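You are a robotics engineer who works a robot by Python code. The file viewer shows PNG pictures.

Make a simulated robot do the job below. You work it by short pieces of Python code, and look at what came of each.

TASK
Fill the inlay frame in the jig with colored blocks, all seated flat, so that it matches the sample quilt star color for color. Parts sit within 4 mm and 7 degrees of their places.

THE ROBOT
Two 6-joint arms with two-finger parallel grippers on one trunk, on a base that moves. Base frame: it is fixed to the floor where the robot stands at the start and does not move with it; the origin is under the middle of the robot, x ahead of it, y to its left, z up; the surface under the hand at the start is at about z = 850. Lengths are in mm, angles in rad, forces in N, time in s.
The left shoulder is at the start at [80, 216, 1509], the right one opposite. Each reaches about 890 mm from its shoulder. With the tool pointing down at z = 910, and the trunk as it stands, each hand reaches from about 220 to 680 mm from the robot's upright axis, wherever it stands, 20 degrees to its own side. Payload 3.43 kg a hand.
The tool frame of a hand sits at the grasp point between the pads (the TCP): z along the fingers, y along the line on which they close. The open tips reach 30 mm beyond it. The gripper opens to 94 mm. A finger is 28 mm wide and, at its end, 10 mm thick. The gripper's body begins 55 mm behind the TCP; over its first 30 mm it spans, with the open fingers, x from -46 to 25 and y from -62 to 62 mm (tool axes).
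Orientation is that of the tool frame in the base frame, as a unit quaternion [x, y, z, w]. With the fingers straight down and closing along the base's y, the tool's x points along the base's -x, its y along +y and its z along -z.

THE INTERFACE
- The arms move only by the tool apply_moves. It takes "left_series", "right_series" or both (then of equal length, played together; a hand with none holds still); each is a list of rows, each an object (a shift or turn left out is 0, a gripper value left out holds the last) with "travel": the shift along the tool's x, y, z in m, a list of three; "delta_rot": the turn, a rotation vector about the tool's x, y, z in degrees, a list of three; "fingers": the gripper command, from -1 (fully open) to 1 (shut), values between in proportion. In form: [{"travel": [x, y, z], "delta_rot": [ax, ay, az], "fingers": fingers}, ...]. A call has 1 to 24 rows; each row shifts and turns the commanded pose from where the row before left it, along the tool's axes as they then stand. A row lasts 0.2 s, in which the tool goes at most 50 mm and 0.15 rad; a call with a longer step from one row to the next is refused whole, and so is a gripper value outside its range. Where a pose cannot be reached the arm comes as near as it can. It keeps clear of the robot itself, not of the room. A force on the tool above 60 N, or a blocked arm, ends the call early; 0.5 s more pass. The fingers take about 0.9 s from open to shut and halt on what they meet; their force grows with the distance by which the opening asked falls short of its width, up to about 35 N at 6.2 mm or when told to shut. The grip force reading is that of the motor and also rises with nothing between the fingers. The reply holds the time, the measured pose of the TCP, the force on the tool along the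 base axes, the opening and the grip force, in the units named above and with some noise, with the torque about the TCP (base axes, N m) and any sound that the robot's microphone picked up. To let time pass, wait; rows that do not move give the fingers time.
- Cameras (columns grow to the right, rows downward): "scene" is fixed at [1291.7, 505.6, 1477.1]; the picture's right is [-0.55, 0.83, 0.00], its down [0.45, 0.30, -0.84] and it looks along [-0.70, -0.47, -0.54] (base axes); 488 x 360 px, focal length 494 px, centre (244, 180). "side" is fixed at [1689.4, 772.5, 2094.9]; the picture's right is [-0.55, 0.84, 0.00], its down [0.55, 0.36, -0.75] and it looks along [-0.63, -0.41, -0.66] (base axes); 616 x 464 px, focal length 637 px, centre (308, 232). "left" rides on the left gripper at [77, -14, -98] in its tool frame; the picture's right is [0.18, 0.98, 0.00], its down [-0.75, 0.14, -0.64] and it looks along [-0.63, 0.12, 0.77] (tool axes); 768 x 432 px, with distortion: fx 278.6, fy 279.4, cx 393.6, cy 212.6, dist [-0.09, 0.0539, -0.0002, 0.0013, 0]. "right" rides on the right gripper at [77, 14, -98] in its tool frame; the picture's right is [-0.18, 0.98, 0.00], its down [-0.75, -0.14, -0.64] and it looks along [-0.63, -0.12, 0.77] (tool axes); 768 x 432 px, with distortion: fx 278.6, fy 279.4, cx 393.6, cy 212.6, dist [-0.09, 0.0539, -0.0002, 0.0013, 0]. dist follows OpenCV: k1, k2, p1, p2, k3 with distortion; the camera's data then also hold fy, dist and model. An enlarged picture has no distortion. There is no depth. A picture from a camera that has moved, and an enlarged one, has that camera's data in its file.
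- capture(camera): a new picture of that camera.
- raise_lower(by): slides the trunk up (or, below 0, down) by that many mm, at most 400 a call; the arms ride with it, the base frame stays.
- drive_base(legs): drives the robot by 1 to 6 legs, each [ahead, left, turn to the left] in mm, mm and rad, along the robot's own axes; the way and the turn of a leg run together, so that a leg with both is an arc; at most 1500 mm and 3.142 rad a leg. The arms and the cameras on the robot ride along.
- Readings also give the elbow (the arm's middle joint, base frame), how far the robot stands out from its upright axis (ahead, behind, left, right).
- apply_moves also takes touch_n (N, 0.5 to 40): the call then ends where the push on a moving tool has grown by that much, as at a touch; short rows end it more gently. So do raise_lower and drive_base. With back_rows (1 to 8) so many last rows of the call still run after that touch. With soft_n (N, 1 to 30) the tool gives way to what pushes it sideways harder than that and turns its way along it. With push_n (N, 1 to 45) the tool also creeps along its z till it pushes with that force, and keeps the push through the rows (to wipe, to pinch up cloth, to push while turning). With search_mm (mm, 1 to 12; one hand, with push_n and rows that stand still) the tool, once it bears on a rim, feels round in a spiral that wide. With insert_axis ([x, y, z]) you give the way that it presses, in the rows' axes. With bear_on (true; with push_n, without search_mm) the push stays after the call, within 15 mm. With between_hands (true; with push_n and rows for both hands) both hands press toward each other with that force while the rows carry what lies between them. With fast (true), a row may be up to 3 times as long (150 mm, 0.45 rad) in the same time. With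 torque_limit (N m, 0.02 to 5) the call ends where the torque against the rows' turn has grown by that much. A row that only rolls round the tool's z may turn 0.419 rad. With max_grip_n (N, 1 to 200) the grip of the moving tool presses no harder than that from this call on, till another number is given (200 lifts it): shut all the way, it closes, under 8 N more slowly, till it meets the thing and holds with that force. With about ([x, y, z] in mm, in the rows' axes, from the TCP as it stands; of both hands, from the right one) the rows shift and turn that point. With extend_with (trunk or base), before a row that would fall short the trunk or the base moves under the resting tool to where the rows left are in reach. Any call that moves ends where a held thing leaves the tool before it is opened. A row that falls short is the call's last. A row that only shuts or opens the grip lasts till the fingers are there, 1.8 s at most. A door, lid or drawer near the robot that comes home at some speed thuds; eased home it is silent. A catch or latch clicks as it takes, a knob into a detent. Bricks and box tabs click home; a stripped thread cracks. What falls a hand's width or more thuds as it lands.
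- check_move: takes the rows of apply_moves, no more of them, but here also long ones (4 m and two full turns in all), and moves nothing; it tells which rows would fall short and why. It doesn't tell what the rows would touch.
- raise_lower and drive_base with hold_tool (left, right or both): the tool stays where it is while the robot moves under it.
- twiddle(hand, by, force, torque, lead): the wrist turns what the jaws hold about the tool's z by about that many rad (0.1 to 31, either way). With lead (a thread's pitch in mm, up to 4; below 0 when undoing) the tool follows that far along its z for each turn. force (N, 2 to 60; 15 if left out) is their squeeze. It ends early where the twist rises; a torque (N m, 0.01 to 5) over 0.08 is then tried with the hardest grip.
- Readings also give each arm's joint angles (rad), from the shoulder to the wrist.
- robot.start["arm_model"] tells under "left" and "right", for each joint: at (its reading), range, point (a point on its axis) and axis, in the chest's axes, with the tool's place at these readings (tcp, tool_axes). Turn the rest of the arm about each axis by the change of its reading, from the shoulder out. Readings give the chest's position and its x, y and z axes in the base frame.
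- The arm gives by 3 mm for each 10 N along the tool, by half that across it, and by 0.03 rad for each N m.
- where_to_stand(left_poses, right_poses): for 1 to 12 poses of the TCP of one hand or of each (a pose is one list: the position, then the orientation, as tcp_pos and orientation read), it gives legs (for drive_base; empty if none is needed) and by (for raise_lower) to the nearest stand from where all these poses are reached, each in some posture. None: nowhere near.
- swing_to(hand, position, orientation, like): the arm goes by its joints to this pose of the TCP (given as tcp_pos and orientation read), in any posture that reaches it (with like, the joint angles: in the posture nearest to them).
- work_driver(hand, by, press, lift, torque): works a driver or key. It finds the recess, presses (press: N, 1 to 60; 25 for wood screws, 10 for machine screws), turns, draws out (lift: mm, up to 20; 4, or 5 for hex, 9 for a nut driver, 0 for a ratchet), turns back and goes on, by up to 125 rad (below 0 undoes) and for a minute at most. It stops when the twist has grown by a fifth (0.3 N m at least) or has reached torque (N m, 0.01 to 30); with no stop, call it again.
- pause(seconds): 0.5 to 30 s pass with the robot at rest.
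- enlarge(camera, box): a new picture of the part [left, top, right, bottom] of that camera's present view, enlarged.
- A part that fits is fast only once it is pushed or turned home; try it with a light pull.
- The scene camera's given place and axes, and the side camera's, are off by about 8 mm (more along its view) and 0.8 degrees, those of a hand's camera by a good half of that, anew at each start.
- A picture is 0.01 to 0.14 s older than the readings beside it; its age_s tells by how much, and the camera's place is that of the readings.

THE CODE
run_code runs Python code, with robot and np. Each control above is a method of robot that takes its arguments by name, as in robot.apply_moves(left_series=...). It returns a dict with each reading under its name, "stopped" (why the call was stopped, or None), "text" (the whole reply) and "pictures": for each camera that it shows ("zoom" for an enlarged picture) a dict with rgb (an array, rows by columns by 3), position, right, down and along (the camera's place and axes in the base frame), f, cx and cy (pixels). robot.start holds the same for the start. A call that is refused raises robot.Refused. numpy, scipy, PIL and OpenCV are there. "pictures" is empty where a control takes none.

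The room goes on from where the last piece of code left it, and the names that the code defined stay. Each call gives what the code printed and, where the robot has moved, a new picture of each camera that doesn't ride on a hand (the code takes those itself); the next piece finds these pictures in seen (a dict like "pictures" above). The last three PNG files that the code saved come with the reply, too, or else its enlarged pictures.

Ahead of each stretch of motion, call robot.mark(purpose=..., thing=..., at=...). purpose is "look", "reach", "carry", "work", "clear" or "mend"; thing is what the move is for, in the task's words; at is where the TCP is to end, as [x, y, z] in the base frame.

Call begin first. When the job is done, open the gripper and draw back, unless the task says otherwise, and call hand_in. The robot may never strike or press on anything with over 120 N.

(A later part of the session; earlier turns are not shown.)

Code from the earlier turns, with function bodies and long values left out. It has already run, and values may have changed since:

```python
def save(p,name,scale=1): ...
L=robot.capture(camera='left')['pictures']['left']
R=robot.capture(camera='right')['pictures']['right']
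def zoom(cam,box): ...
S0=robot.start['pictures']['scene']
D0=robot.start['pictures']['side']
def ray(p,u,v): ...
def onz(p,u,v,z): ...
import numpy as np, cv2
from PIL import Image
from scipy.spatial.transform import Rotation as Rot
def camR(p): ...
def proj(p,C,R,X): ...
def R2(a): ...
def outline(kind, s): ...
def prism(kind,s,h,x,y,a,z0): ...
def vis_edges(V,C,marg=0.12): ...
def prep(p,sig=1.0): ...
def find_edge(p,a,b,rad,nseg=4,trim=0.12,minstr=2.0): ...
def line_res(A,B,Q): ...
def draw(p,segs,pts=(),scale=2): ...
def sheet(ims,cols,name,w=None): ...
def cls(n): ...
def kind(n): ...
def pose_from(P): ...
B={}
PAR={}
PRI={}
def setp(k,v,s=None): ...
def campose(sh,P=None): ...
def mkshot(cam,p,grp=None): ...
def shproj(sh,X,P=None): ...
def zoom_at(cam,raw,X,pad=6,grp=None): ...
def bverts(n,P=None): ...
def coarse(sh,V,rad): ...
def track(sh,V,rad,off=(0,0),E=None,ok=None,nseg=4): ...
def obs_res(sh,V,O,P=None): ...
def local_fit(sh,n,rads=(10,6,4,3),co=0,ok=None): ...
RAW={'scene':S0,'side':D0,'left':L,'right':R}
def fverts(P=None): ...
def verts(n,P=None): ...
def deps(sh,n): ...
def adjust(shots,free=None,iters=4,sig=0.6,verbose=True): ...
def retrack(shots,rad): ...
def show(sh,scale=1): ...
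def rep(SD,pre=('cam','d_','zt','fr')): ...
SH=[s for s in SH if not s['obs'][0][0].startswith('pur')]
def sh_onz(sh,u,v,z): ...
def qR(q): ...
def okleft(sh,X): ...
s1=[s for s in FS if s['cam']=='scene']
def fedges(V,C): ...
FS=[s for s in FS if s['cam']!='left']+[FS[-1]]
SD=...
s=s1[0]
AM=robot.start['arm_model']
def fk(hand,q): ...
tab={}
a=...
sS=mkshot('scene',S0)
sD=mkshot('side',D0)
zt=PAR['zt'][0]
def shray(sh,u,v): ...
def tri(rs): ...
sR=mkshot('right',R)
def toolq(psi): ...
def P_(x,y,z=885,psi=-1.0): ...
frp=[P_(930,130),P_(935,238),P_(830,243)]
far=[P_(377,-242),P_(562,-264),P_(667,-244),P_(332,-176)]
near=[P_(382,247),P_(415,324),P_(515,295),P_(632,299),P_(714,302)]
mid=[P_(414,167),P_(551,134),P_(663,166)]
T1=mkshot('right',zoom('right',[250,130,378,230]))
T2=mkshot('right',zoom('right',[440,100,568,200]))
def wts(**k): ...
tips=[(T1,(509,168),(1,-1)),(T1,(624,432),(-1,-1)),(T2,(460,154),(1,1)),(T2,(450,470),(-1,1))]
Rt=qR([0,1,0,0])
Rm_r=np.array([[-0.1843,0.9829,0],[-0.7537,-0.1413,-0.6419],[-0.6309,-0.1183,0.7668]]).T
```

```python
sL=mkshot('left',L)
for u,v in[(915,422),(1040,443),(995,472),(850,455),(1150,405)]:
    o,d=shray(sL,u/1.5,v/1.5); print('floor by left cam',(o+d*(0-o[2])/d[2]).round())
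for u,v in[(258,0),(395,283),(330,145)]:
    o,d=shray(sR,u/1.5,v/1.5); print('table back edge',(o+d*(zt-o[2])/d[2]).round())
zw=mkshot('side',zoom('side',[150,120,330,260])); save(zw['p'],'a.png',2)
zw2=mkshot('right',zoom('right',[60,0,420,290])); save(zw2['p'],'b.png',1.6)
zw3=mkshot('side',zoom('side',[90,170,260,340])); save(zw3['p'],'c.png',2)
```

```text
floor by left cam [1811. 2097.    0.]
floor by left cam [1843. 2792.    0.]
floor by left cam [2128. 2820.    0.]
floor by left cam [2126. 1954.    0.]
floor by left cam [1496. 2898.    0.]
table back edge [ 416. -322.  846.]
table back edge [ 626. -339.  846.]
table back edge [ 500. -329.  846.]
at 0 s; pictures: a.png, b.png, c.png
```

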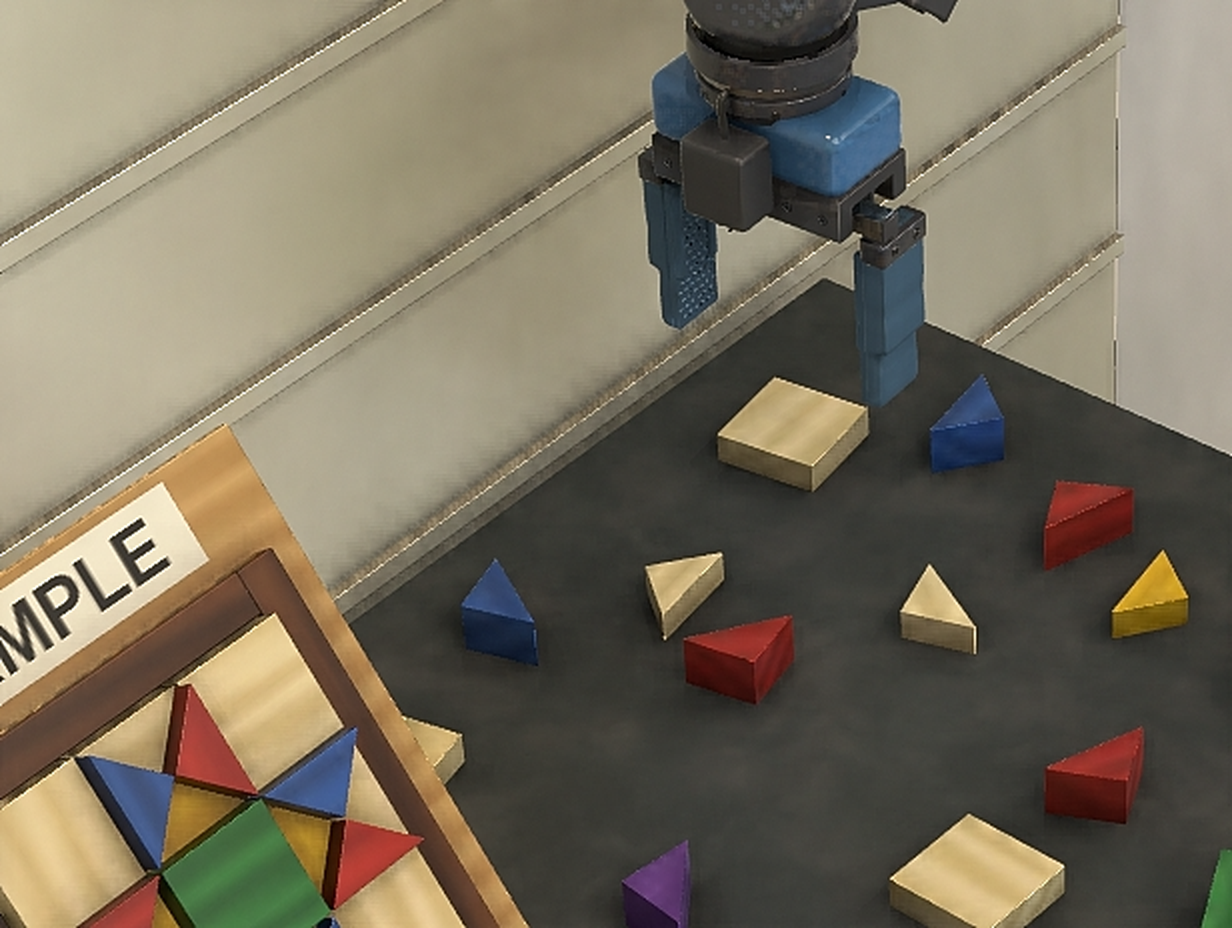

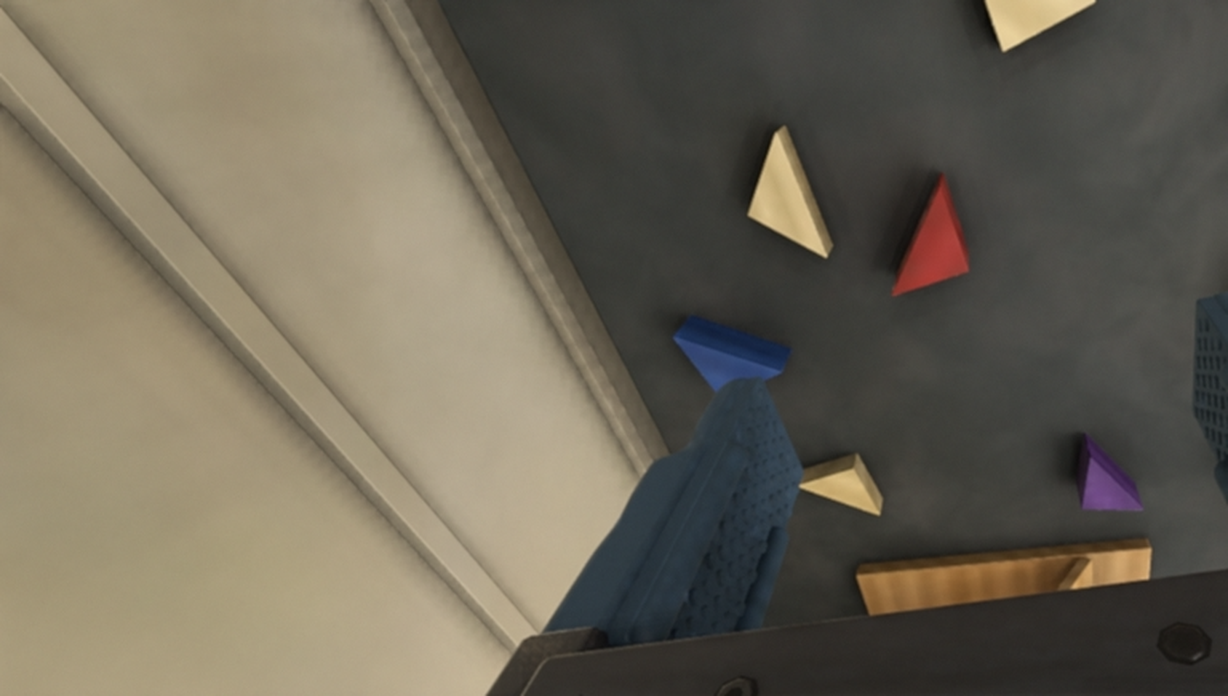

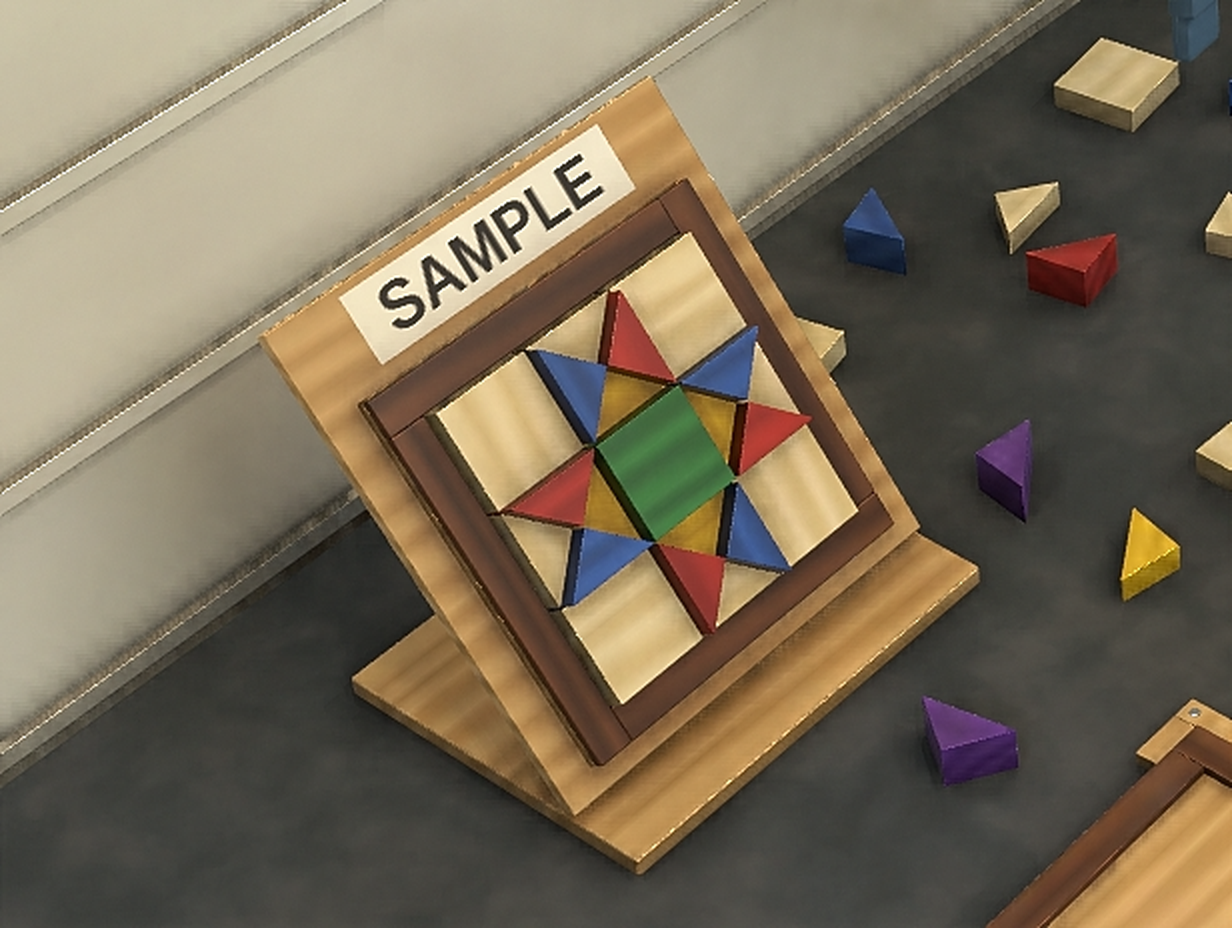

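```python
lib4=r'''
M_=np.array([[-.1840,.9829,0],[-.7538,-.1411,-.6418],[-.6308,-.1181,.7669]]).T
U_,_,V_=np.linalg.svd(M_); RM=U_@V_; TM=np.array([76.6,13.7,-98.3])
R0=np.diag([-1.,1,-1])
def Rpsi(psi): return Rot.from_euler('z',psi).as_matrix()@R0
def psi_of(R): return np.arctan2(-R[0,1],R[1,1])
def wrap(a): return (a+np.pi)%(2*np.pi)-np.pi
def tilt_of(R): return np.degrees(np.array([R[0,2],R[1,2]]))
def fing(w): return float(np.clip(1-2*w/94.,-1,1))
ST={}
def tool_of_shot(sh,P=None):
    P=P or PAR; C=sh['C']; R=sh['R']; k=sh.get('grp')
    if k is not None and k in P:
        g=P[k]; C=C+g[:3]; R=Rot.from_rotvec(g[3:]/1000).as_matrix()@R
    Rt=R@RM.T; return C-Rt@TM,Rt
def note(r):
    ST['r']=r; ST['p']=np.array(r['right_tcp_pos']); ST['R']=qR(r['right_orientation']); ST['w']=r['right_grip_width']
    if r.get('stopped'): print('STOPPED:',r['stopped'])
    return r
def brief(r=None):
    r=r or ST['r']; R=qR(r['right_orientation'])
    print('t',r['t'],'tcp',r['right_tcp_pos'],'psi',round(np.degrees(psi_of(R)),2),'tilt',tilt_of(R).round(2),'F',r['right_contact_force'],'w',r['right_grip_width'],'gf',r['right_gripper_force'],'chest',r['chest position'][2])
def to_rows(p0,Ra,poses):
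    rows=[]
    for p,Rb,f in poses:
        row={'travel':(Ra.T@(p-p0)/1000).tolist(),'delta_rot':Rot.from_matrix(Ra.T@Rb).as_rotvec(degrees=True).tolist()}
        if f is not None: row['fingers']=float(f)
        rows.append(row); p0,Ra=p,Rb
    return rows
def curve(W,rad):
    W=[np.array(w,float) for w in W]; W=[W[0]]+[b for a,b in zip(W,W[1:]) if np.linalg.norm(b-a)>1e-6]; out=[W[0]]
    for a,b,c in zip(W,W[1:],W[2:]):
        la,lc=np.linalg.norm(a-b),np.linalg.norm(c-b)
        vert=lambda d: np.linalg.norm(d[:2])<0.2*abs(d[2])
        ra=min(rad if not vert(a-b) else 14,la*0.5); rc=min(rad if not vert(c-b) else 14,lc*0.5)
        A=b+(a-b)/la*ra; Cc=b+(c-b)/lc*rc
        out+=[(1-t)**2*A+2*t*(1-t)*b+t*t*Cc for t in np.linspace(0,1,12)]
    out.append(W[-1]); out=np.array(out)
    s=np.r_[0,np.cumsum(np.linalg.norm(np.diff(out,axis=0),axis=1))]+np.arange(len(out))*1e-9
    ss=np.linspace(0,s[-1],400); return np.stack([np.interp(ss,s,out[:,k]) for k in range(3)],1)
def plan(p0,Ra,W,dpsi,f=None,zfree=None,vmax=46,vlow=14,rad=60,fz=None):
    """flowing path through W; the hand turns (and the fingers move) only above zfree"""
    P=curve([p0]+list(W),rad); ds=np.linalg.norm(np.diff(P,axis=0),axis=1)
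    zf=zfree if zfree is not None else -1e9
    free=(P[1:,2]>=zf-1e-6)&(P[:-1,2]>=zf-1e-6)
    if not free.any(): free[:]=True
    a=np.r_[0,np.cumsum(ds*free+1e-9*free)]; a/=a[-1]
    cost=np.r_[0,np.cumsum(np.maximum(ds/np.where(free,vmax,vlow),abs(dpsi)*np.diff(a)/0.138))]+np.arange(len(P))*1e-9
    ps0=psi_of(Ra); err=Rot.from_matrix(Rpsi(ps0).T@Ra).as_rotvec()
    for N in range(max(1,int(cost[-1])),80):
        v=np.minimum(1,np.minimum((np.arange(N)+1)/1.8,(N-np.arange(N))/2.4)); u=np.cumsum(v)/v.sum()*cost[-1]
        if np.diff(np.r_[0,u]).max()<=1.03: break
    poses=[]
    for x in u:
        al=np.interp(x,cost,a); p=np.array([np.interp(x,cost,P[:,k]) for k in range(3)])
        poses.append((p,Rpsi(ps0+dpsi*al)@Rot.from_rotvec(err*(1-al)).as_matrix(),f if (f is not None and p[2]>=(fz if fz is not None else zf)-1e-6) else None))
    return poses
def run(rows,check=False,**k):
    if check:
        for i in range(0,1): print(robot.check_move(right_series=rows[:24])['text'])
        return
    n=int(np.ceil(len(rows)/24)); m=int(np.ceil(len(rows)/n))
    for i in range(0,len(rows),m):
        r=note(robot.apply_moves(right_series=rows[i:i+m],**k))
        if r.get('stopped'): break
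    return r
# ---- occlusion
def hull_planes(V):
    n=len(V)//2; up=V[0]-V[n]; up/=np.linalg.norm(up); N=[up,-up]; D=[up@V[0],-up@V[n]]
    for i in range(n):
        nr=np.cross(V[(i+1)%n]-V[i],up); nr/=np.linalg.norm(nr); N.append(nr); D.append(nr@V[i])
    return np.array(N),np.array(D)
def box_planes(lo,hi,p,R):
    return np.vstack([R.T,-R.T]),np.r_[np.array(hi)+R.T@p,-np.array(lo)-R.T@p]
def hits(C,X,N,D,grow=0.):
    d=X-C; den=N@d; num=D+grow-N@C
    with np.errstate(divide='ignore',invalid='ignore'): t=num/den
    if ((abs(den)<1e-12)&(num<0)).any(): return False
    t0=max([0]+list(t[den<0])); t1=min([1]+list(t[den>0])); return t0<t1
def hand_hulls(p,R,w):
    H=[]
    for s in(1,-1):
        for (x,y0,y1,z0,z1) in((14.5,w/2-.3,w/2+12,-2,30.5),(16,w/2-2,w/2+17,-60,3),(20,w/2-25,w/2+20,-75,-55)):
            ya,yb=sorted((s*y0,s*y1)); H.append(box_planes([-x,ya,z0],[x,yb,z1],p,R))
    H.append(box_planes([-46,-62,-200],[25,62,-55],p,R)); return H
'''
open('lib4.py','w').write(lib4); exec(lib4)
note(robot.start)
sh=mkshot('right',R); print(tool_of_shot(sh)[0],ST['p'])
b=PAR['b_sqA']; psiA=wrap(b[2]+np.pi/2); print(np.degrees(psiA))
poses=plan(ST['p'],ST['R'],[[b[0]+15,b[1]+14,965],[b[0],b[1],925]],psiA-psi_of(ST['R']),f=fing(70))
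print([p[0].round() for p in poses])
rows=to_rows(ST['p'],ST['R'],poses); run(rows,check=True)
print(robot.check_move(right_series=rows+[{'travel':[0,0,.042]}]))
```

```text
[ 515.33273147 -133.82262406 1065.02867124] [ 515.  -133.3 1065.2]
4.369705710739636
[array([ 500., -144., 1053.]), array([ 474., -164., 1032.]), array([ 448., -185., 1011.]), array([ 421., -205.,  989.]), array([ 397., -224.,  965.]), array([ 381., -236.,  940.]), array([ 376., -242.,  925.])]
every row is in reach
{'stopped': None, 'text': 'every row is in reach', 'every row is in reach': '', 'pictures': {}}
at 0 s; pictures: scene, side
```

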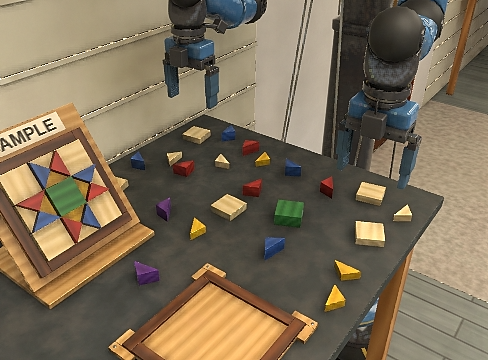

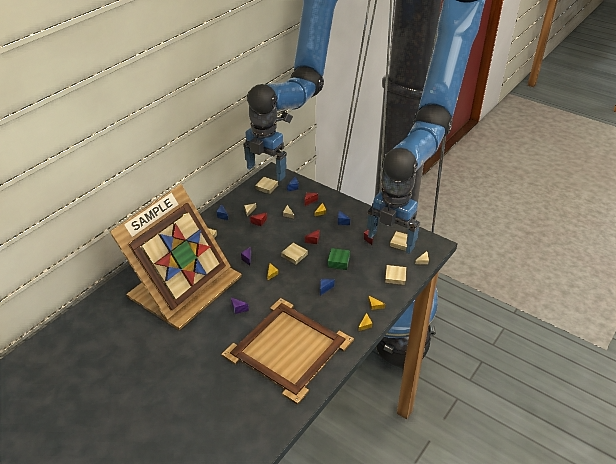

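```python
lib5=r'''
def base(n): return n.split('@')[0].split('#')[0]
def hverts(n,sh,P=None):
    P=P or PAR; h=P['h_'+n]; d=P['d_'+cls(base(n))]
    # block pose in a frame that rides with the tool but has z up (x,y = base axes at psi 0), origin at the TCP; h[2] = height of the top face
    V=prism(kind(base(n)),d[0],d[1],0,0,h[3],-d[1])
    V=V@Rot.from_rotvec([h[4],h[5],0]).as_matrix().T+h[:3]
    p,Rt=tool_of_shot(sh,P); return V@(Rt@R0).T+p
def gverts(sh,P=None):
    P=P or PAR; a,dw,zz=P['fg']; p,Rt=tool_of_shot(sh,P); V=[]
    for s in(1,-1):
        y=s*(sh['w']/2+dw); V+=[[a,y+s*4,zz],[a,y,zz],[-a,y,zz],[-a,y,zz-8]]
    return np.array(V)@Rt.T+p
def verts(n,P=None,sh=None):
    if n=='frame': return fverts(P)
    if n=='fing': return gverts(sh,P)
    if '#' in n: return hverts(n,sh,P)
    return bverts(n,P)
def edges(n,V,C,sh):
    if n=='frame': return fedges(V,C)
    if n=='fing': return [(0,1),(4,5),(5,6)]+([(1,2)] if sh['w']>40 else [])
    return vis_edges(V,C)
def deps(sh,n):
    k=['cam_'+sh['cam']]
    if n=='fing': return k+['fg']
    if '#' in n: return k+['h_'+n,'d_'+cls(base(n))]
    k.append('zt')
    if sh.get('grp') in PAR: k.append(sh['grp'])
    if n=='frame': return k+['fr','fr_d']
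    return k+['b_'+n,'d_'+cls(base(n))]+(['fr_d'] if '@' in n else [])
def adjust(shots,free=None,iters=3,sig=0.6,verbose=True):
    items=[(sh,n,O) for sh in shots for n,O in sh['obs'] if len(O)]
    keys=sorted({k for sh,n,O in items for k in deps(sh,n) if free is None or free(k)})
    idx={}; N=0
    if not keys: return {}
    for k in keys: idx[k]=N; N+=len(PAR[k])
    items=[x for x in items if any(k in idx for k in deps(x[0],x[1]))]
    for it in range(iters):
        Hh=np.zeros((N,N)); g=np.zeros(N); allr=[]
        for sh,n,O in items:
            r=obs_res(sh,verts(n,None,sh),O); allr.append(r); cols=[]; J=[]
            for k in deps(sh,n):
                if k not in idx: continue
                for m in range(len(PAR[k])):
                    P=dict(PAR); v=PAR[k].copy(); v[m]+=1e-4; P[k]=v
                    J.append((obs_res(sh,verts(n,P,sh),O,P)-r)/1e-4); cols.append(idx[k]+m)
            s=sig*sh.get('sig',1)
            J=np.array(J).T; w=1/s**2/(1+(r/(1.5*s))**2)/2.0
            Hh[np.ix_(cols,cols)]+=J.T@(J*w[:,None]); g[cols]+=J.T@(w*r)
        for k in keys:
            m,s=PRI[k]; ii=np.arange(idx[k],idx[k]+len(m)); Hh[ii,ii]+=1/s**2; g[ii]+=(PAR[k]-m)/s**2
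        dx=-np.linalg.solve(Hh,g)
        for k in keys: PAR[k]=PAR[k]+dx[idx[k]:idx[k]+len(PAR[k])]
    cov=np.linalg.inv(Hh); SD={k:np.sqrt(np.diag(cov)[idx[k]:idx[k]+len(PAR[k])]) for k in keys}
    a=np.abs(np.concatenate(allr))
    if verbose: print('n',len(a),'median',np.median(a).round(3),'p90',np.percentile(a,90).round(2))
    return SD
PRESENT=set()
def occluders(sh,n):
    H=[]; 
    if sh['cam']=='right': H+=hand_hulls(*tool_of_shot(sh),sh['w'])
    elif sh.get('hand') is not None: H+=hand_hulls(*sh['hand'])
    for m in sh.get('present',()):
        if m!=n and not('#' in m and sh['cam']!='right'): H.append(hull_planes(verts(m,None,sh)))
    if '@' in n or '#' in n:
        x,y,a=PAR['fr']; s,w,hf,hw=PAR['fr_d']; z=PAR['zt'][0]
        for k in range(4): H.append(box_planes([s/2,-s/2-w,0],[s/2+w,s/2+w,hw],np.array([x,y,z]),Rot.from_euler('z',a+k*np.pi/2).as_matrix()))
    return H
def retrack(shots,rad=None,mm=None,only=None):
    for sh in shots:
        C,R=campose(sh)
        for o in sh['obs']:
            n=o[0]
            if only is not None and n not in only: continue
            V=verts(n,None,sh); ok=sh.get('ok'); r=rad
            if mm is not None: r=max(2.5,mm*sh['p']['f']/((V.mean(0)-C)@R[:,2]))
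            if 'present' in sh and n!='fing':
                H=occluders(sh,n); ok=lambda s,X: not any(hits(C,X,N,D,0.35) for N,D in H)
            if (((V-C)@R)[:,2]).min()<15: o[1]=np.zeros((0,5)); continue
            o[1]=track(sh,V,r,E=edges(n,V,C,sh),ok=ok,nseg=16 if n=='frame' else (2 if n=='fing' else 6))
def show(sh,scale=1):
    segs=[];pts=[]
    for n,O in sh['obs']:
        V=verts(n,None,sh); C,R=campose(sh); uv=shproj(sh,V)
        if (((V-C)@R)[:,2]).min()<15: continue
        segs+=[(uv[i],uv[j]) for i,j in edges(n,V,C,sh)]; pts+=list(O[:,2:4])
    return draw(sh['p'],segs,pts,scale)
GN=[0]
def newgrp():
    GN[0]+=1; k='g%d'%GN[0]; setp(k,np.zeros(6),[.3,.3,.3,1,1,1]); return k
def hand_shots(names,grp=None,extra=(),pad=10):
    raw=robot.capture(camera='right')['pictures']['right']; grp=grp or newgrp(); out=[]
    s0=mkshot('right',raw,grp); s0['w']=ST['w']; s0['present']=set(PRESENT); ST['raw']=s0
    for n in names:
        ns=[n] if isinstance(n,str) else list(n)
        if ns[0]=='fing':
            V=verts('fing',None,s0); Xs=[V] if ST['w']<60 else [V[:4],V[4:]]
        else: Xs=[np.vstack([verts(m,None,s0) for m in ns if m!='frame'] or [fverts()])]
        for X in Xs:
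            s=zoom_at('right',raw,X,pad=pad,grp=grp)
            if s is None: continue
            s['w']=ST['w']; s['present']=s0['present']; s['obs']=[[m,np.zeros((0,5))] for m in ns]; s['sig']=1.3; out.append(s)
    return out
def refine(shots,free,mms=(2.0,1.0,.5,.35),others=()):
    for mm in mms:
        retrack(shots,mm=mm); SD=adjust(list(shots)+list(others),free=free,iters=2,sig=max(.6,mm*3 if mm>.6 else .6),verbose=False)
    return SD
def quality(shots):
    for s in shots:
        print('  ',[(n,len(O),round(float(np.median(abs(obs_res(s,verts(n,None,s),O)))),2) if len(O) else None) for n,O in s['obs']])
'''
open('lib5.py','w').write(lib5); exec(lib5)
PRESENT.update(B.keys())
setp('fg',[13.7,0,30],[1.5,1.0,.01])
g0=newgrp()
for s in SH:
    if s['cam']=='right': s['grp']=g0; s['w']=94.
ST['w']=94.
new=hand_shots(['fing','red2','blue3','sqB','cre1','yel4'],grp=g0)
retrack(new,mm=2.0); SD=adjust(SH+FS+new,sig=3)
for mm in(1.,.5,.35):
    retrack(new,mm=mm); SD=adjust(SH+FS+new,sig=.6 if mm<1 else 1.5)
quality(new); rep(SD,('cam','d_','zt','fr','fg','g'))
sheet([show(s) for s in new],3,'a.png',w=560)
```

```text
n 1545 median 0.27 p90 0.91
n 1544 median 0.25 p90 0.85
n 1544 median 0.224 p90 0.83
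n 1544 median 0.224 p90 0.8
   [('fing', 4, 0.05)]
   [('fing', 4, 0.03)]
   [('red2', 6, 0.17)]
   [('blue3', 29, 0.77)]
   [('sqB', 28, 0.16)]
   [('yel4', 28, 0.57)]
cam_left [ 2.83 -1.63 -4.57 -3.97 -6.12 -2.39] +- [1.35 1.2  1.78 1.23 1.15 1.07]
cam_right [-1.91  3.86  2.82  3.29  7.32  2.15] +- [0.29 1.07 1.79 1.54 1.22 0.82]
cam_scene [ -0.55  -1.95   8.06 -10.57   7.68   0.35] +- [1.5  1.93 3.35 0.52 1.14 0.77]
cam_side [-2.38  3.62  2.09  1.36  1.42  1.19] +- [2.15 2.14 5.61 0.68 1.07 0.91]
d_blue [51.81 25.88] +- [0.18 0.1 ]
d_cre [52.35 15.67] +- [0.21 0.11]
d_green [53.37 25.81] +- [0.18 0.13]
d_red [51.65 25.83] +- [0.19 0.11]
d_sq [53.49 15.59] +- [0.18 0.08]
d_yel [52.09 15.64] +- [0.19 0.08]
fg [13.83 -0.29 30.  ] +- [1.2  0.58 0.01]
fr [879.94 186.43  -0.06] +- [1.8  1.11 0.  ]
fr_d [163.5   19.54   5.03  10.01] +- [0.54 0.17 0.15 0.15]
g1 [ 0.04 -0.02  0.01  0.32  0.1   0.14] +- [0.3  0.3  0.3  0.96 0.98 0.93]
zt [846.73] +- [1.91]
at 0 s; pictures: a.png
```

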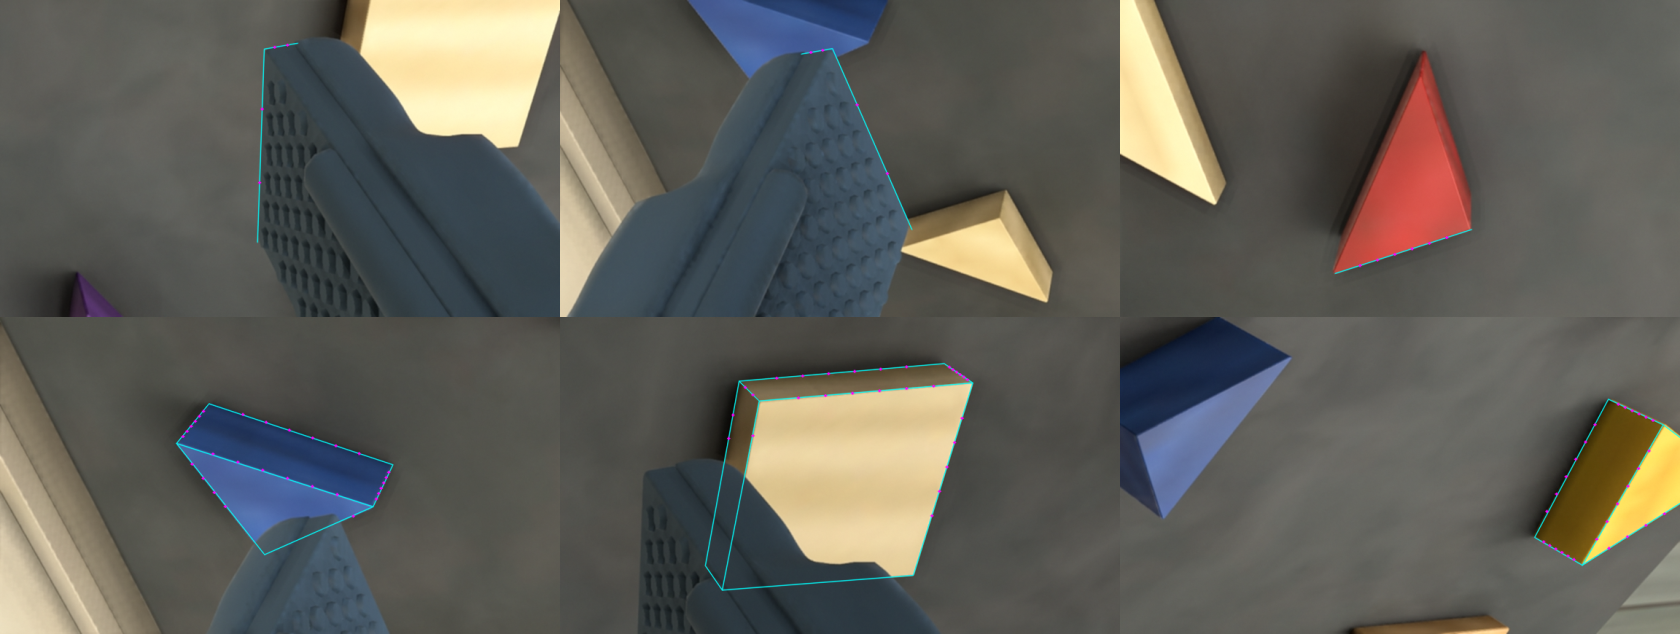

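```python
def vis_edges(V,C,marg=0.07):
    n=len(V)//2; E=[]; f=[]
    up=V[0]-V[n]; up=up/np.linalg.norm(up)
    for i in range(n):
        j=(i+1)%n; d=V[j]-V[i]; nr=np.cross(d,up); nr/=np.linalg.norm(nr)
        w=C-(V[i]+V[j])/2; f.append(nr@w/np.linalg.norm(w))
    for i in range(n):
        j=(i+1)%n
        if f[i]>marg or f[i]<-0.003: E.append((i,j))
        if f[i]>marg: E.append((n+i,n+j))
        a,b=f[i],f[i-1]
        if n==3 and i!=1: continue
        if max(a,b)>marg and (min(a,b)>marg or min(a,b)<-0.01): E.append((i,n+i))
    return E
ALL=SH+FS+new
for rad in(3,3):
    retrack([s for s in ALL if 'present' not in s],rad=rad); retrack(new,mm=.4); SD=adjust(ALL)
rep(SD,('cam_r','d_','zt','fr','fg'))
b=PAR['b_sqA']; psiA=wrap(b[2]+np.pi/2)
p0,Ra=tool_of_shot(mkshot('right',R))
poses=plan(p0,Ra,[[b[0]+15,b[1]+14,965],[b[0],b[1],922]],psiA-psi_of(Ra),f=fing(70))
robot.mark(purpose='reach',thing='cream square block',at=[b[0],b[1],884])
r=run(to_rows(p0,Ra,poses)); brief(); print(r['text']); print(r['pictures'].keys())
CMD=[poses[-1][0],poses[-1][1]]
new=hand_shots(['fing','sqA','cre2','red2','blue3','cre1','red1','blue1','yel1'])
p,Rt=tool_of_shot(ST['raw']); print('cmd',CMD[0].round(2),np.degrees(psi_of(CMD[1])).round(2),'pic',p.round(2),np.degrees(psi_of(Rt)).round(2),tilt_of(Rt).round(2))
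g=ST['raw']['grp']
retrack(new,mm=2.0); SD=adjust(ALL+new,sig=3)
for mm in(1.,.5,.35):
    retrack(new,mm=mm); SD=adjust(ALL+new,sig=.6 if mm<1 else 1.5)
quality(new); rep(SD,('cam','d_','zt','fr','fg','g','b_sqA'))
sheet([show(s) for s in new]+[ST['raw']['p']['rgb']],3,'a.png',w=560)
```

```text
n 2019 median 0.144 p90 0.46
n 2005 median 0.14 p90 0.44
cam_right [-1.93  3.8   2.93  3.3   7.44  2.22] +- [0.29 1.07 1.79 1.43 1.22 0.82]
d_blue [52.89 25.65] +- [0.19 0.1 ]
d_cre [52.85 15.52] +- [0.21 0.09]
d_green [53.34 25.69] +- [0.18 0.11]
d_red [52.6  25.64] +- [0.22 0.11]
d_sq [53.53 15.48] +- [0.18 0.07]
d_yel [52.9  15.46] +- [0.19 0.07]
fg [13.86 -0.34 30.  ] +- [1.2  0.58 0.01]
fr [880.06 186.54  -0.06] +- [1.8  1.11 0.  ]
fr_d [163.5   19.55   5.04  10.  ] +- [0.53 0.17 0.15 0.15]
zt [846.93] +- [1.91]
t 1.9 tcp [376.2, -242.9, 921.5] psi 4.24 tilt [0.11 0.12] F [-0.7, -0.1, -1.0] w 70.1 gf 0.1 chest 1508.5
t: 1.9
left_tcp_pos: [587.4, 298.8, 1063.7]
left_orientation: [0.001, 1.0, 0.0, 0.001]
left_contact_force: [0.5, 0.5, 0.5]
left_moment: [-0.02, -0.01, 0.03]
left_grip_width: 93.9
left_gripper_force: 0.1
left_joint angles: [0.164, 0.48, 0.0, 1.412, 0.0, -1.892, -0.164]
left_elbow: [277.0, 248.7, 1201.6]
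right_tcp_pos: [376.2, -242.9, 921.5]
right_orientation: [-0.037, 0.999, 0.001, 0.001]
right_contact_force: [-0.7, -0.1, -1.0]
right_moment: [-0.01, 0.01, 0.05]
right_grip_width: 70.1
right_gripper_force: 0.1
right_joint angles: [0.096, -0.166, 0.0, 1.794, 0.005, -1.627, -0.168]
right_elbow: [58.2, -211.6, 1144.9]
right joints allow a turn about the tool's z of: [3.142, -2.793]
trunk travel left (down, up): [-840.0, 0.0]
robot x, y, heading: [-1.8, -1.0, -0.001]
stands out: [633.0, 332.0, 361.0, 304.0]
chest position: [1.3, 0.4, 1508.5]
chest axes: [[1.0, 0.0, -0.0005], [0.0, 1.0, -0.0001], [0.0005, 0.0001, 1.0]]
dict_keys([])
cmd [ 375.91 -242.33  922.  ] 4.4 pic [ 373.8  -241.77  920.82] 4.23 [0.11 0.25]
n 2080 median 0.18 p90 0.6
n 2097 median 0.164 p90 0.54
n 2095 median 0.153 p90 0.5
n 2097 median 0.152 p90 0.5
   [('fing', 4, 0.14)]
   [('fing', 4, 0.62)]
   [('sqA', 0, None)]
   [('cre2', 1, 0.28)]
   [('red2', 0, None)]
   [('blue3', 0, None)]
   [('cre1', 14, 0.04)]
   [('red1', 36, 0.44)]
   [('blue1', 19, 0.83)]
   [('yel1', 14, 0.74)]
b_sqA [ 373.68 -241.48   -1.5 ] +- [1.24 0.32 0.  ]
cam_left [ 4.17 -1.1  -6.94 -3.56 -6.01 -1.21] +- [0.89 1.04 1.1  1.03 0.94 0.9 ]
cam_right [-1.92  4.2   0.7   4.31  6.77  2.93] +- [0.26 0.94 1.06 1.2  1.01 0.72]
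cam_scene [ -0.23  -3.61   6.14 -10.54   8.89   0.97] +- [1.32 1.08 2.13 0.4  0.94 0.63]
cam_side [-2.97  2.18 -1.26  1.47  2.63  1.95] +- [1.86 1.38 3.4  0.52 0.88 0.75]
d_blue [52.84 25.71] +- [0.13 0.07]
d_cre [52.86 15.59] +- [0.14 0.07]
d_green [53.42 25.8 ] +- [0.11 0.09]
d_red [52.52 25.75] +- [0.16 0.07]
d_sq [53.61 15.52] +- [0.11 0.06]
d_yel [52.94 15.54] +- [0.13 0.05]
fg [14.3   0.37 30.  ] +- [1.18 0.24 0.01]
fr [879.23 187.2   -0.06] +- [1.4  0.79 0.  ]
fr_d [163.76  19.59   5.04  10.  ] +- [0.32 0.15 0.15 0.15]
g1 [-0.26  0.36 -0.14  1.05  0.64 -0.14] +- [0.26 0.25 0.26 0.8  0.88 0.78]
g2 [ 0.31 -0.4   0.12 -0.31 -0.46 -0.69] +- [0.26 0.26 0.26 0.84 0.9  0.78]
zt [848.16] +- [0.91]
at 2 s; pictures: scene, side, a.png
```

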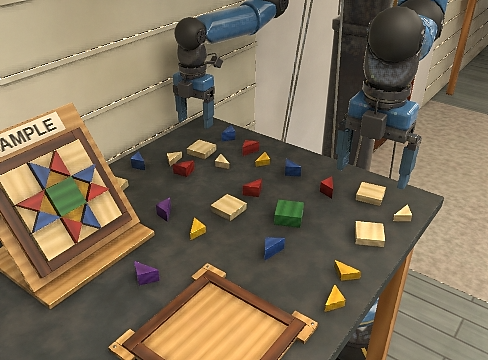

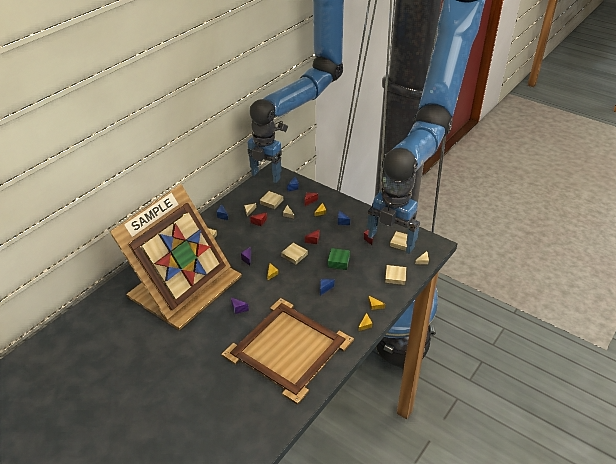

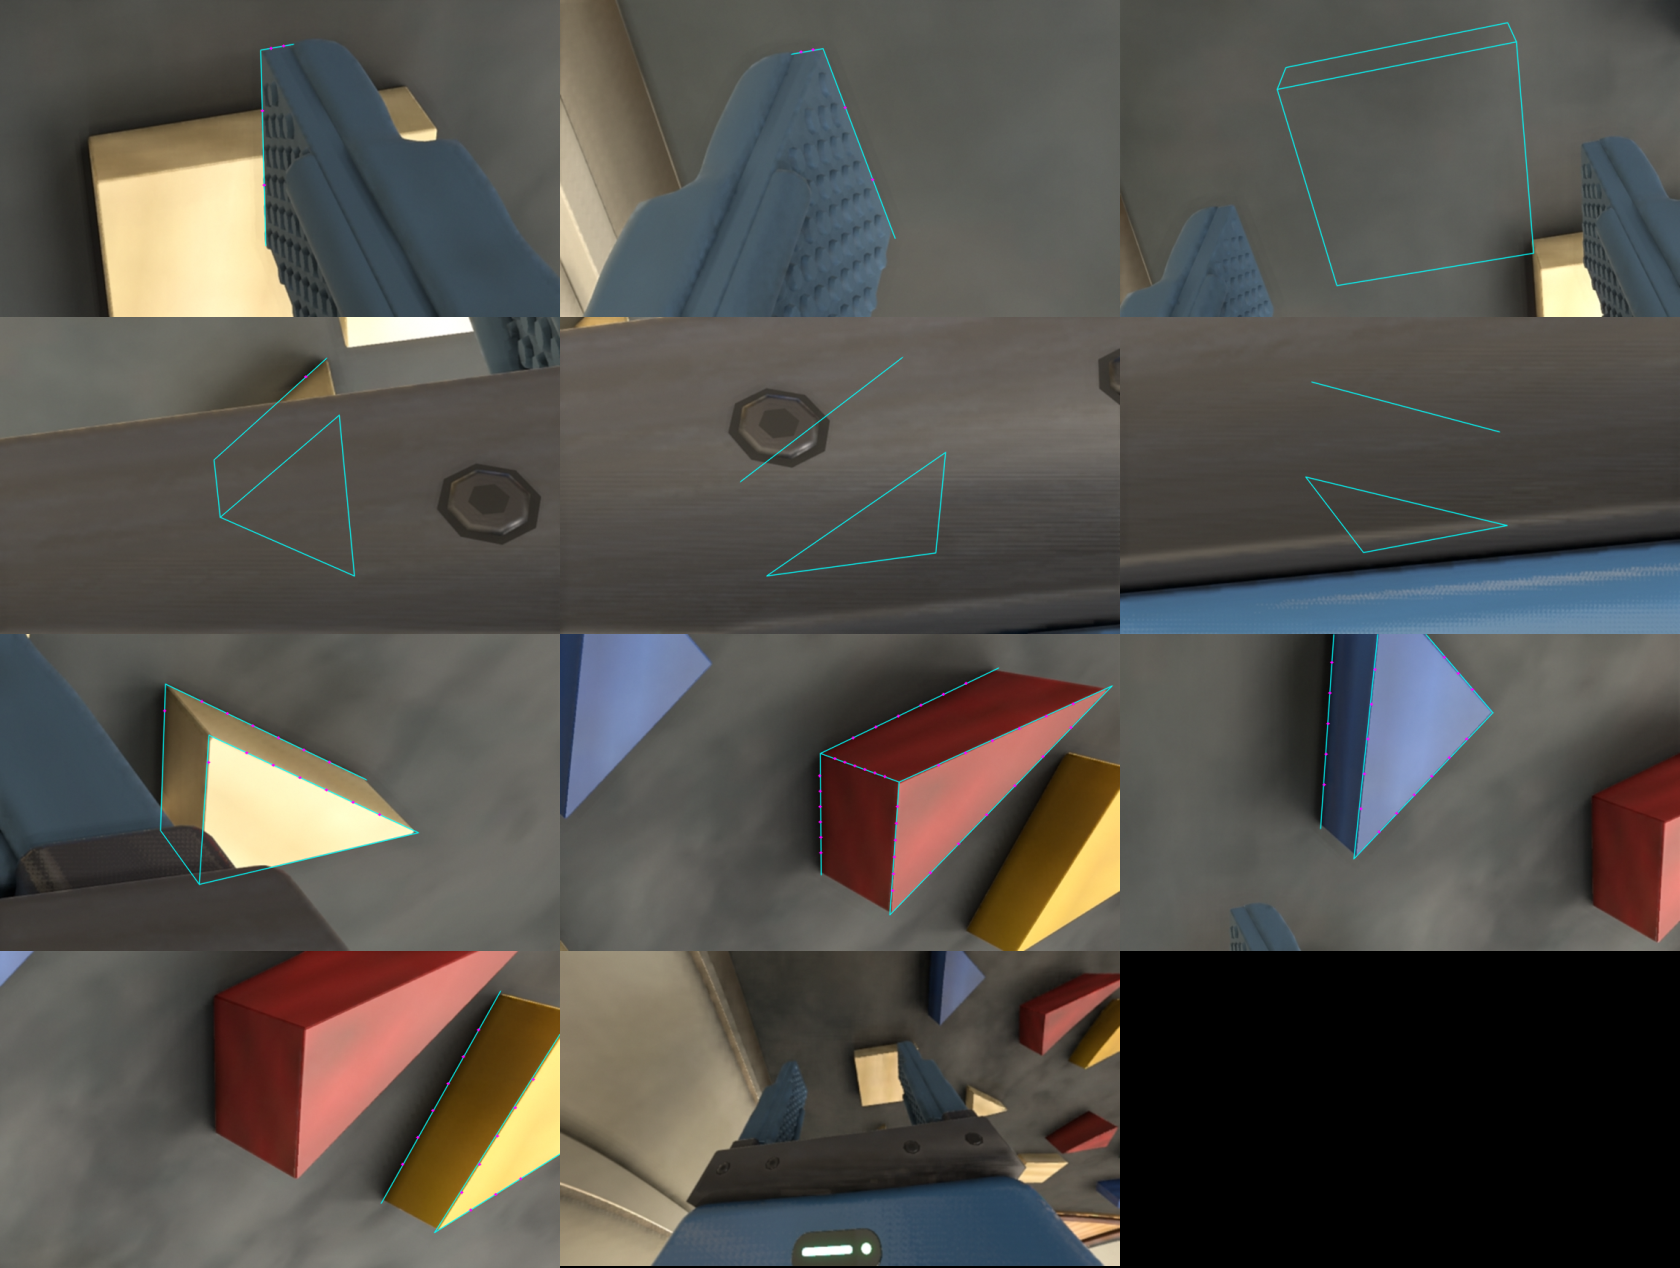

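```python
for s in [ST['raw']]+new:
    s2=dict(s); s2['grp']=None; p,Rt=tool_of_shot(s2); print(p.round(2),np.degrees(psi_of(Rt)).round(2),tilt_of(Rt).round(2),s['p']['age_s'])
c=robot.capture(camera='right'); print(c['text']); p,Rt=tool_of_shot(mkshot('right',c['pictures']['right'])); print(p.round(2),np.degrees(psi_of(Rt)).round(2),tilt_of(Rt).round(2))
za=mkshot('scene',zoom('scene',[110,100,310,250])); save(za['p'],'a.png',2.2)
d=np.abs(seen['side']['rgb'].astype(int)-D0['rgb'].astype(int)).sum(2).clip(0,255).astype(np.uint8)
Image.fromarray(d).resize((1232,928)).save('b.png')
```

```text
[ 373.8  -241.77  920.82] 4.23 [0.11 0.25] 0.014
[ 373.62 -241.81  920.94] 4.22 [0.13 0.24] 0.014
[ 373.52 -241.93  921.04] 4.21 [0.13 0.23] 0.015
[ 373.62 -241.93  921.04] 4.21 [0.13 0.23] 0.015
[ 373.62 -241.93  921.04] 4.21 [0.13 0.23] 0.015
[ 373.62 -241.93  921.04] 4.21 [0.13 0.23] 0.015
[ 373.62 -241.93  921.04] 4.21 [0.13 0.23] 0.015
[ 373.62 -241.93  921.04] 4.21 [0.13 0.23] 0.015
[ 373.62 -241.93  921.04] 4.21 [0.13 0.23] 0.015
[ 373.62 -241.93  921.04] 4.21 [0.13 0.23] 0.015
[ 373.62 -241.93  921.04] 4.21 [0.13 0.23] 0.015
taken
[ 373.62 -241.93  921.04] 4.21 [0.13 0.23]
at 2 s; pictures: a.png, b.png
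```

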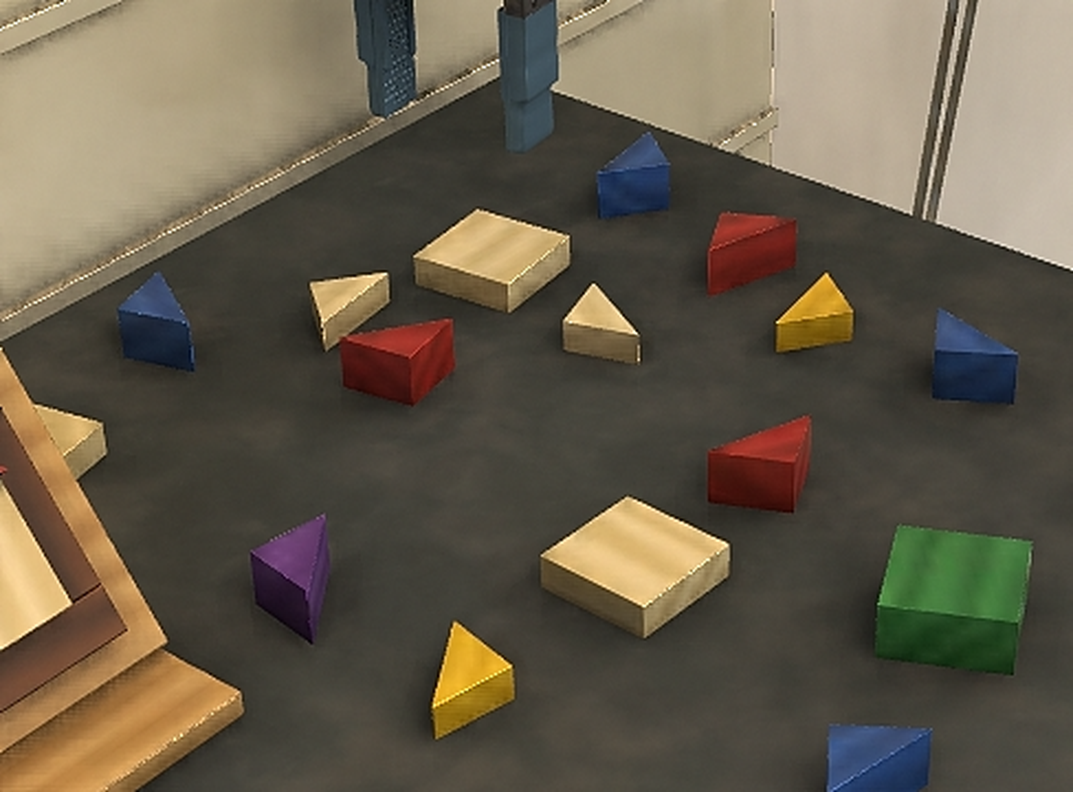

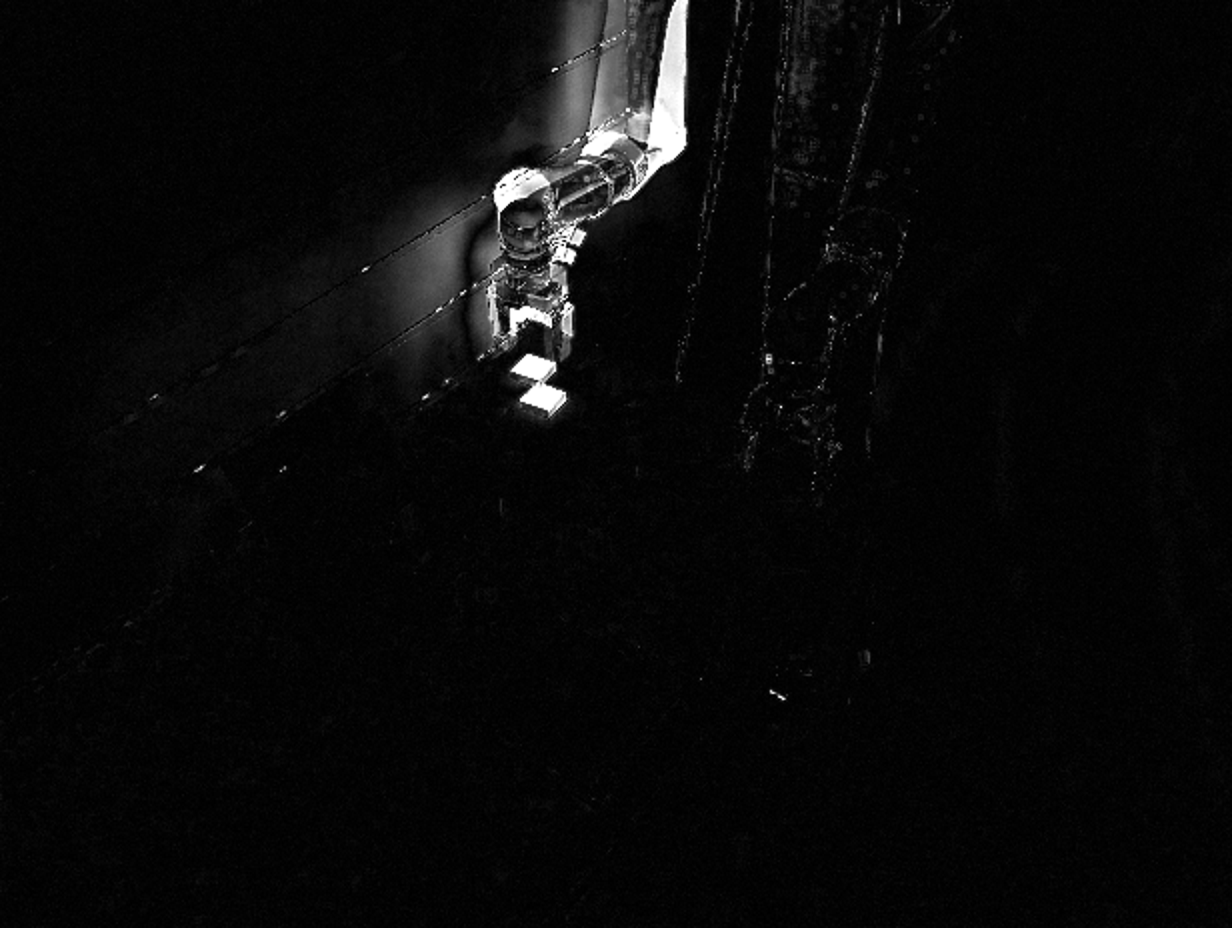

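```python
def cls(n): return n.rstrip('0123456789ABCDEFGH')
ALL+= [s for s in new if s['obs'][0][0] not in('sqA','red2','blue3','cre2')]
pz,Ls=pose_from([sh_onz(za,u/2.2,v/2.2,PAR['zt'][0]+15.5) for u,v in[(478,208),(570,235),(509,284),(414,257)]]); print(pz,Ls)
setp('b_sqE',pz,[100,100,1]); PRESENT.discard('sqA'); PRESENT.add('sqE')
def fixed_shots(names,cams=('scene','side'),pad=12):
    out=[]
    for cam in cams:
        for n in names:
            ns=[n] if isinstance(n,str) else list(n)
            s=zoom_at(cam,RAW[cam],np.vstack([verts(m) for m in ns]),pad=pad)
            if s is None: continue
            s['present']=set(PRESENT); s['hand']=(ST['p'],ST['R'],ST['w']); s['obs']=[[m,np.zeros((0,5))] for m in ns]; out.append(s)
    return out
new=hand_shots(['sqE'],grp=g)+fixed_shots(['sqE'])
refine(new,lambda k:k=='b_sqE'); ALL+=new; SD=adjust(ALL); retrack(new,mm=.35); SD=adjust(ALL)
quality(new); rep(SD,('cam_r','zt','g','b_sqE'))
sheet([show(s) for s in new],3,'a.png',w=560)
for n in('cre2','cre1','blue1','red2'): print(n,PAR['b_'+n])
```

```text
[np.float64(427.43622996970345), np.float64(-183.66358457437036), np.float64(-1.4992263650633153)] [55.70995177 53.65190339 54.04519111 53.17256764]
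n 2199 median 0.152 p90 0.53
n 2201 median 0.15 p90 0.53
   [('sqE', 21, 0.67)]
   [('sqE', 42, 0.28)]
   [('sqE', 42, 0.33)]
b_sqE [ 428.2  -183.08   -1.5 ] +- [1.21 0.27 0.  ]
cam_right [-1.98  4.31  0.66  5.09  7.07  3.25] +- [0.26 0.94 1.06 1.2  1.   0.73]
g1 [-0.15  0.5  -0.28  0.7   0.35  0.57] +- [0.26 0.25 0.25 0.79 0.89 0.78]
g2 [ 0.2  -0.53  0.27  0.17 -0.1  -1.61] +- [0.26 0.26 0.25 0.83 0.9  0.78]
zt [848.47] +- [0.9]
cre2 [ 501.39592437 -206.28406802   -1.49109707]
cre1 [ 443.38527539 -100.16780236   -0.5492029 ]
blue1 [ 329.05334028 -175.66242425    1.65015715]
red2 [ 525.62991969 -162.54377973    0.90956831]
at 2 s; pictures: a.png
```

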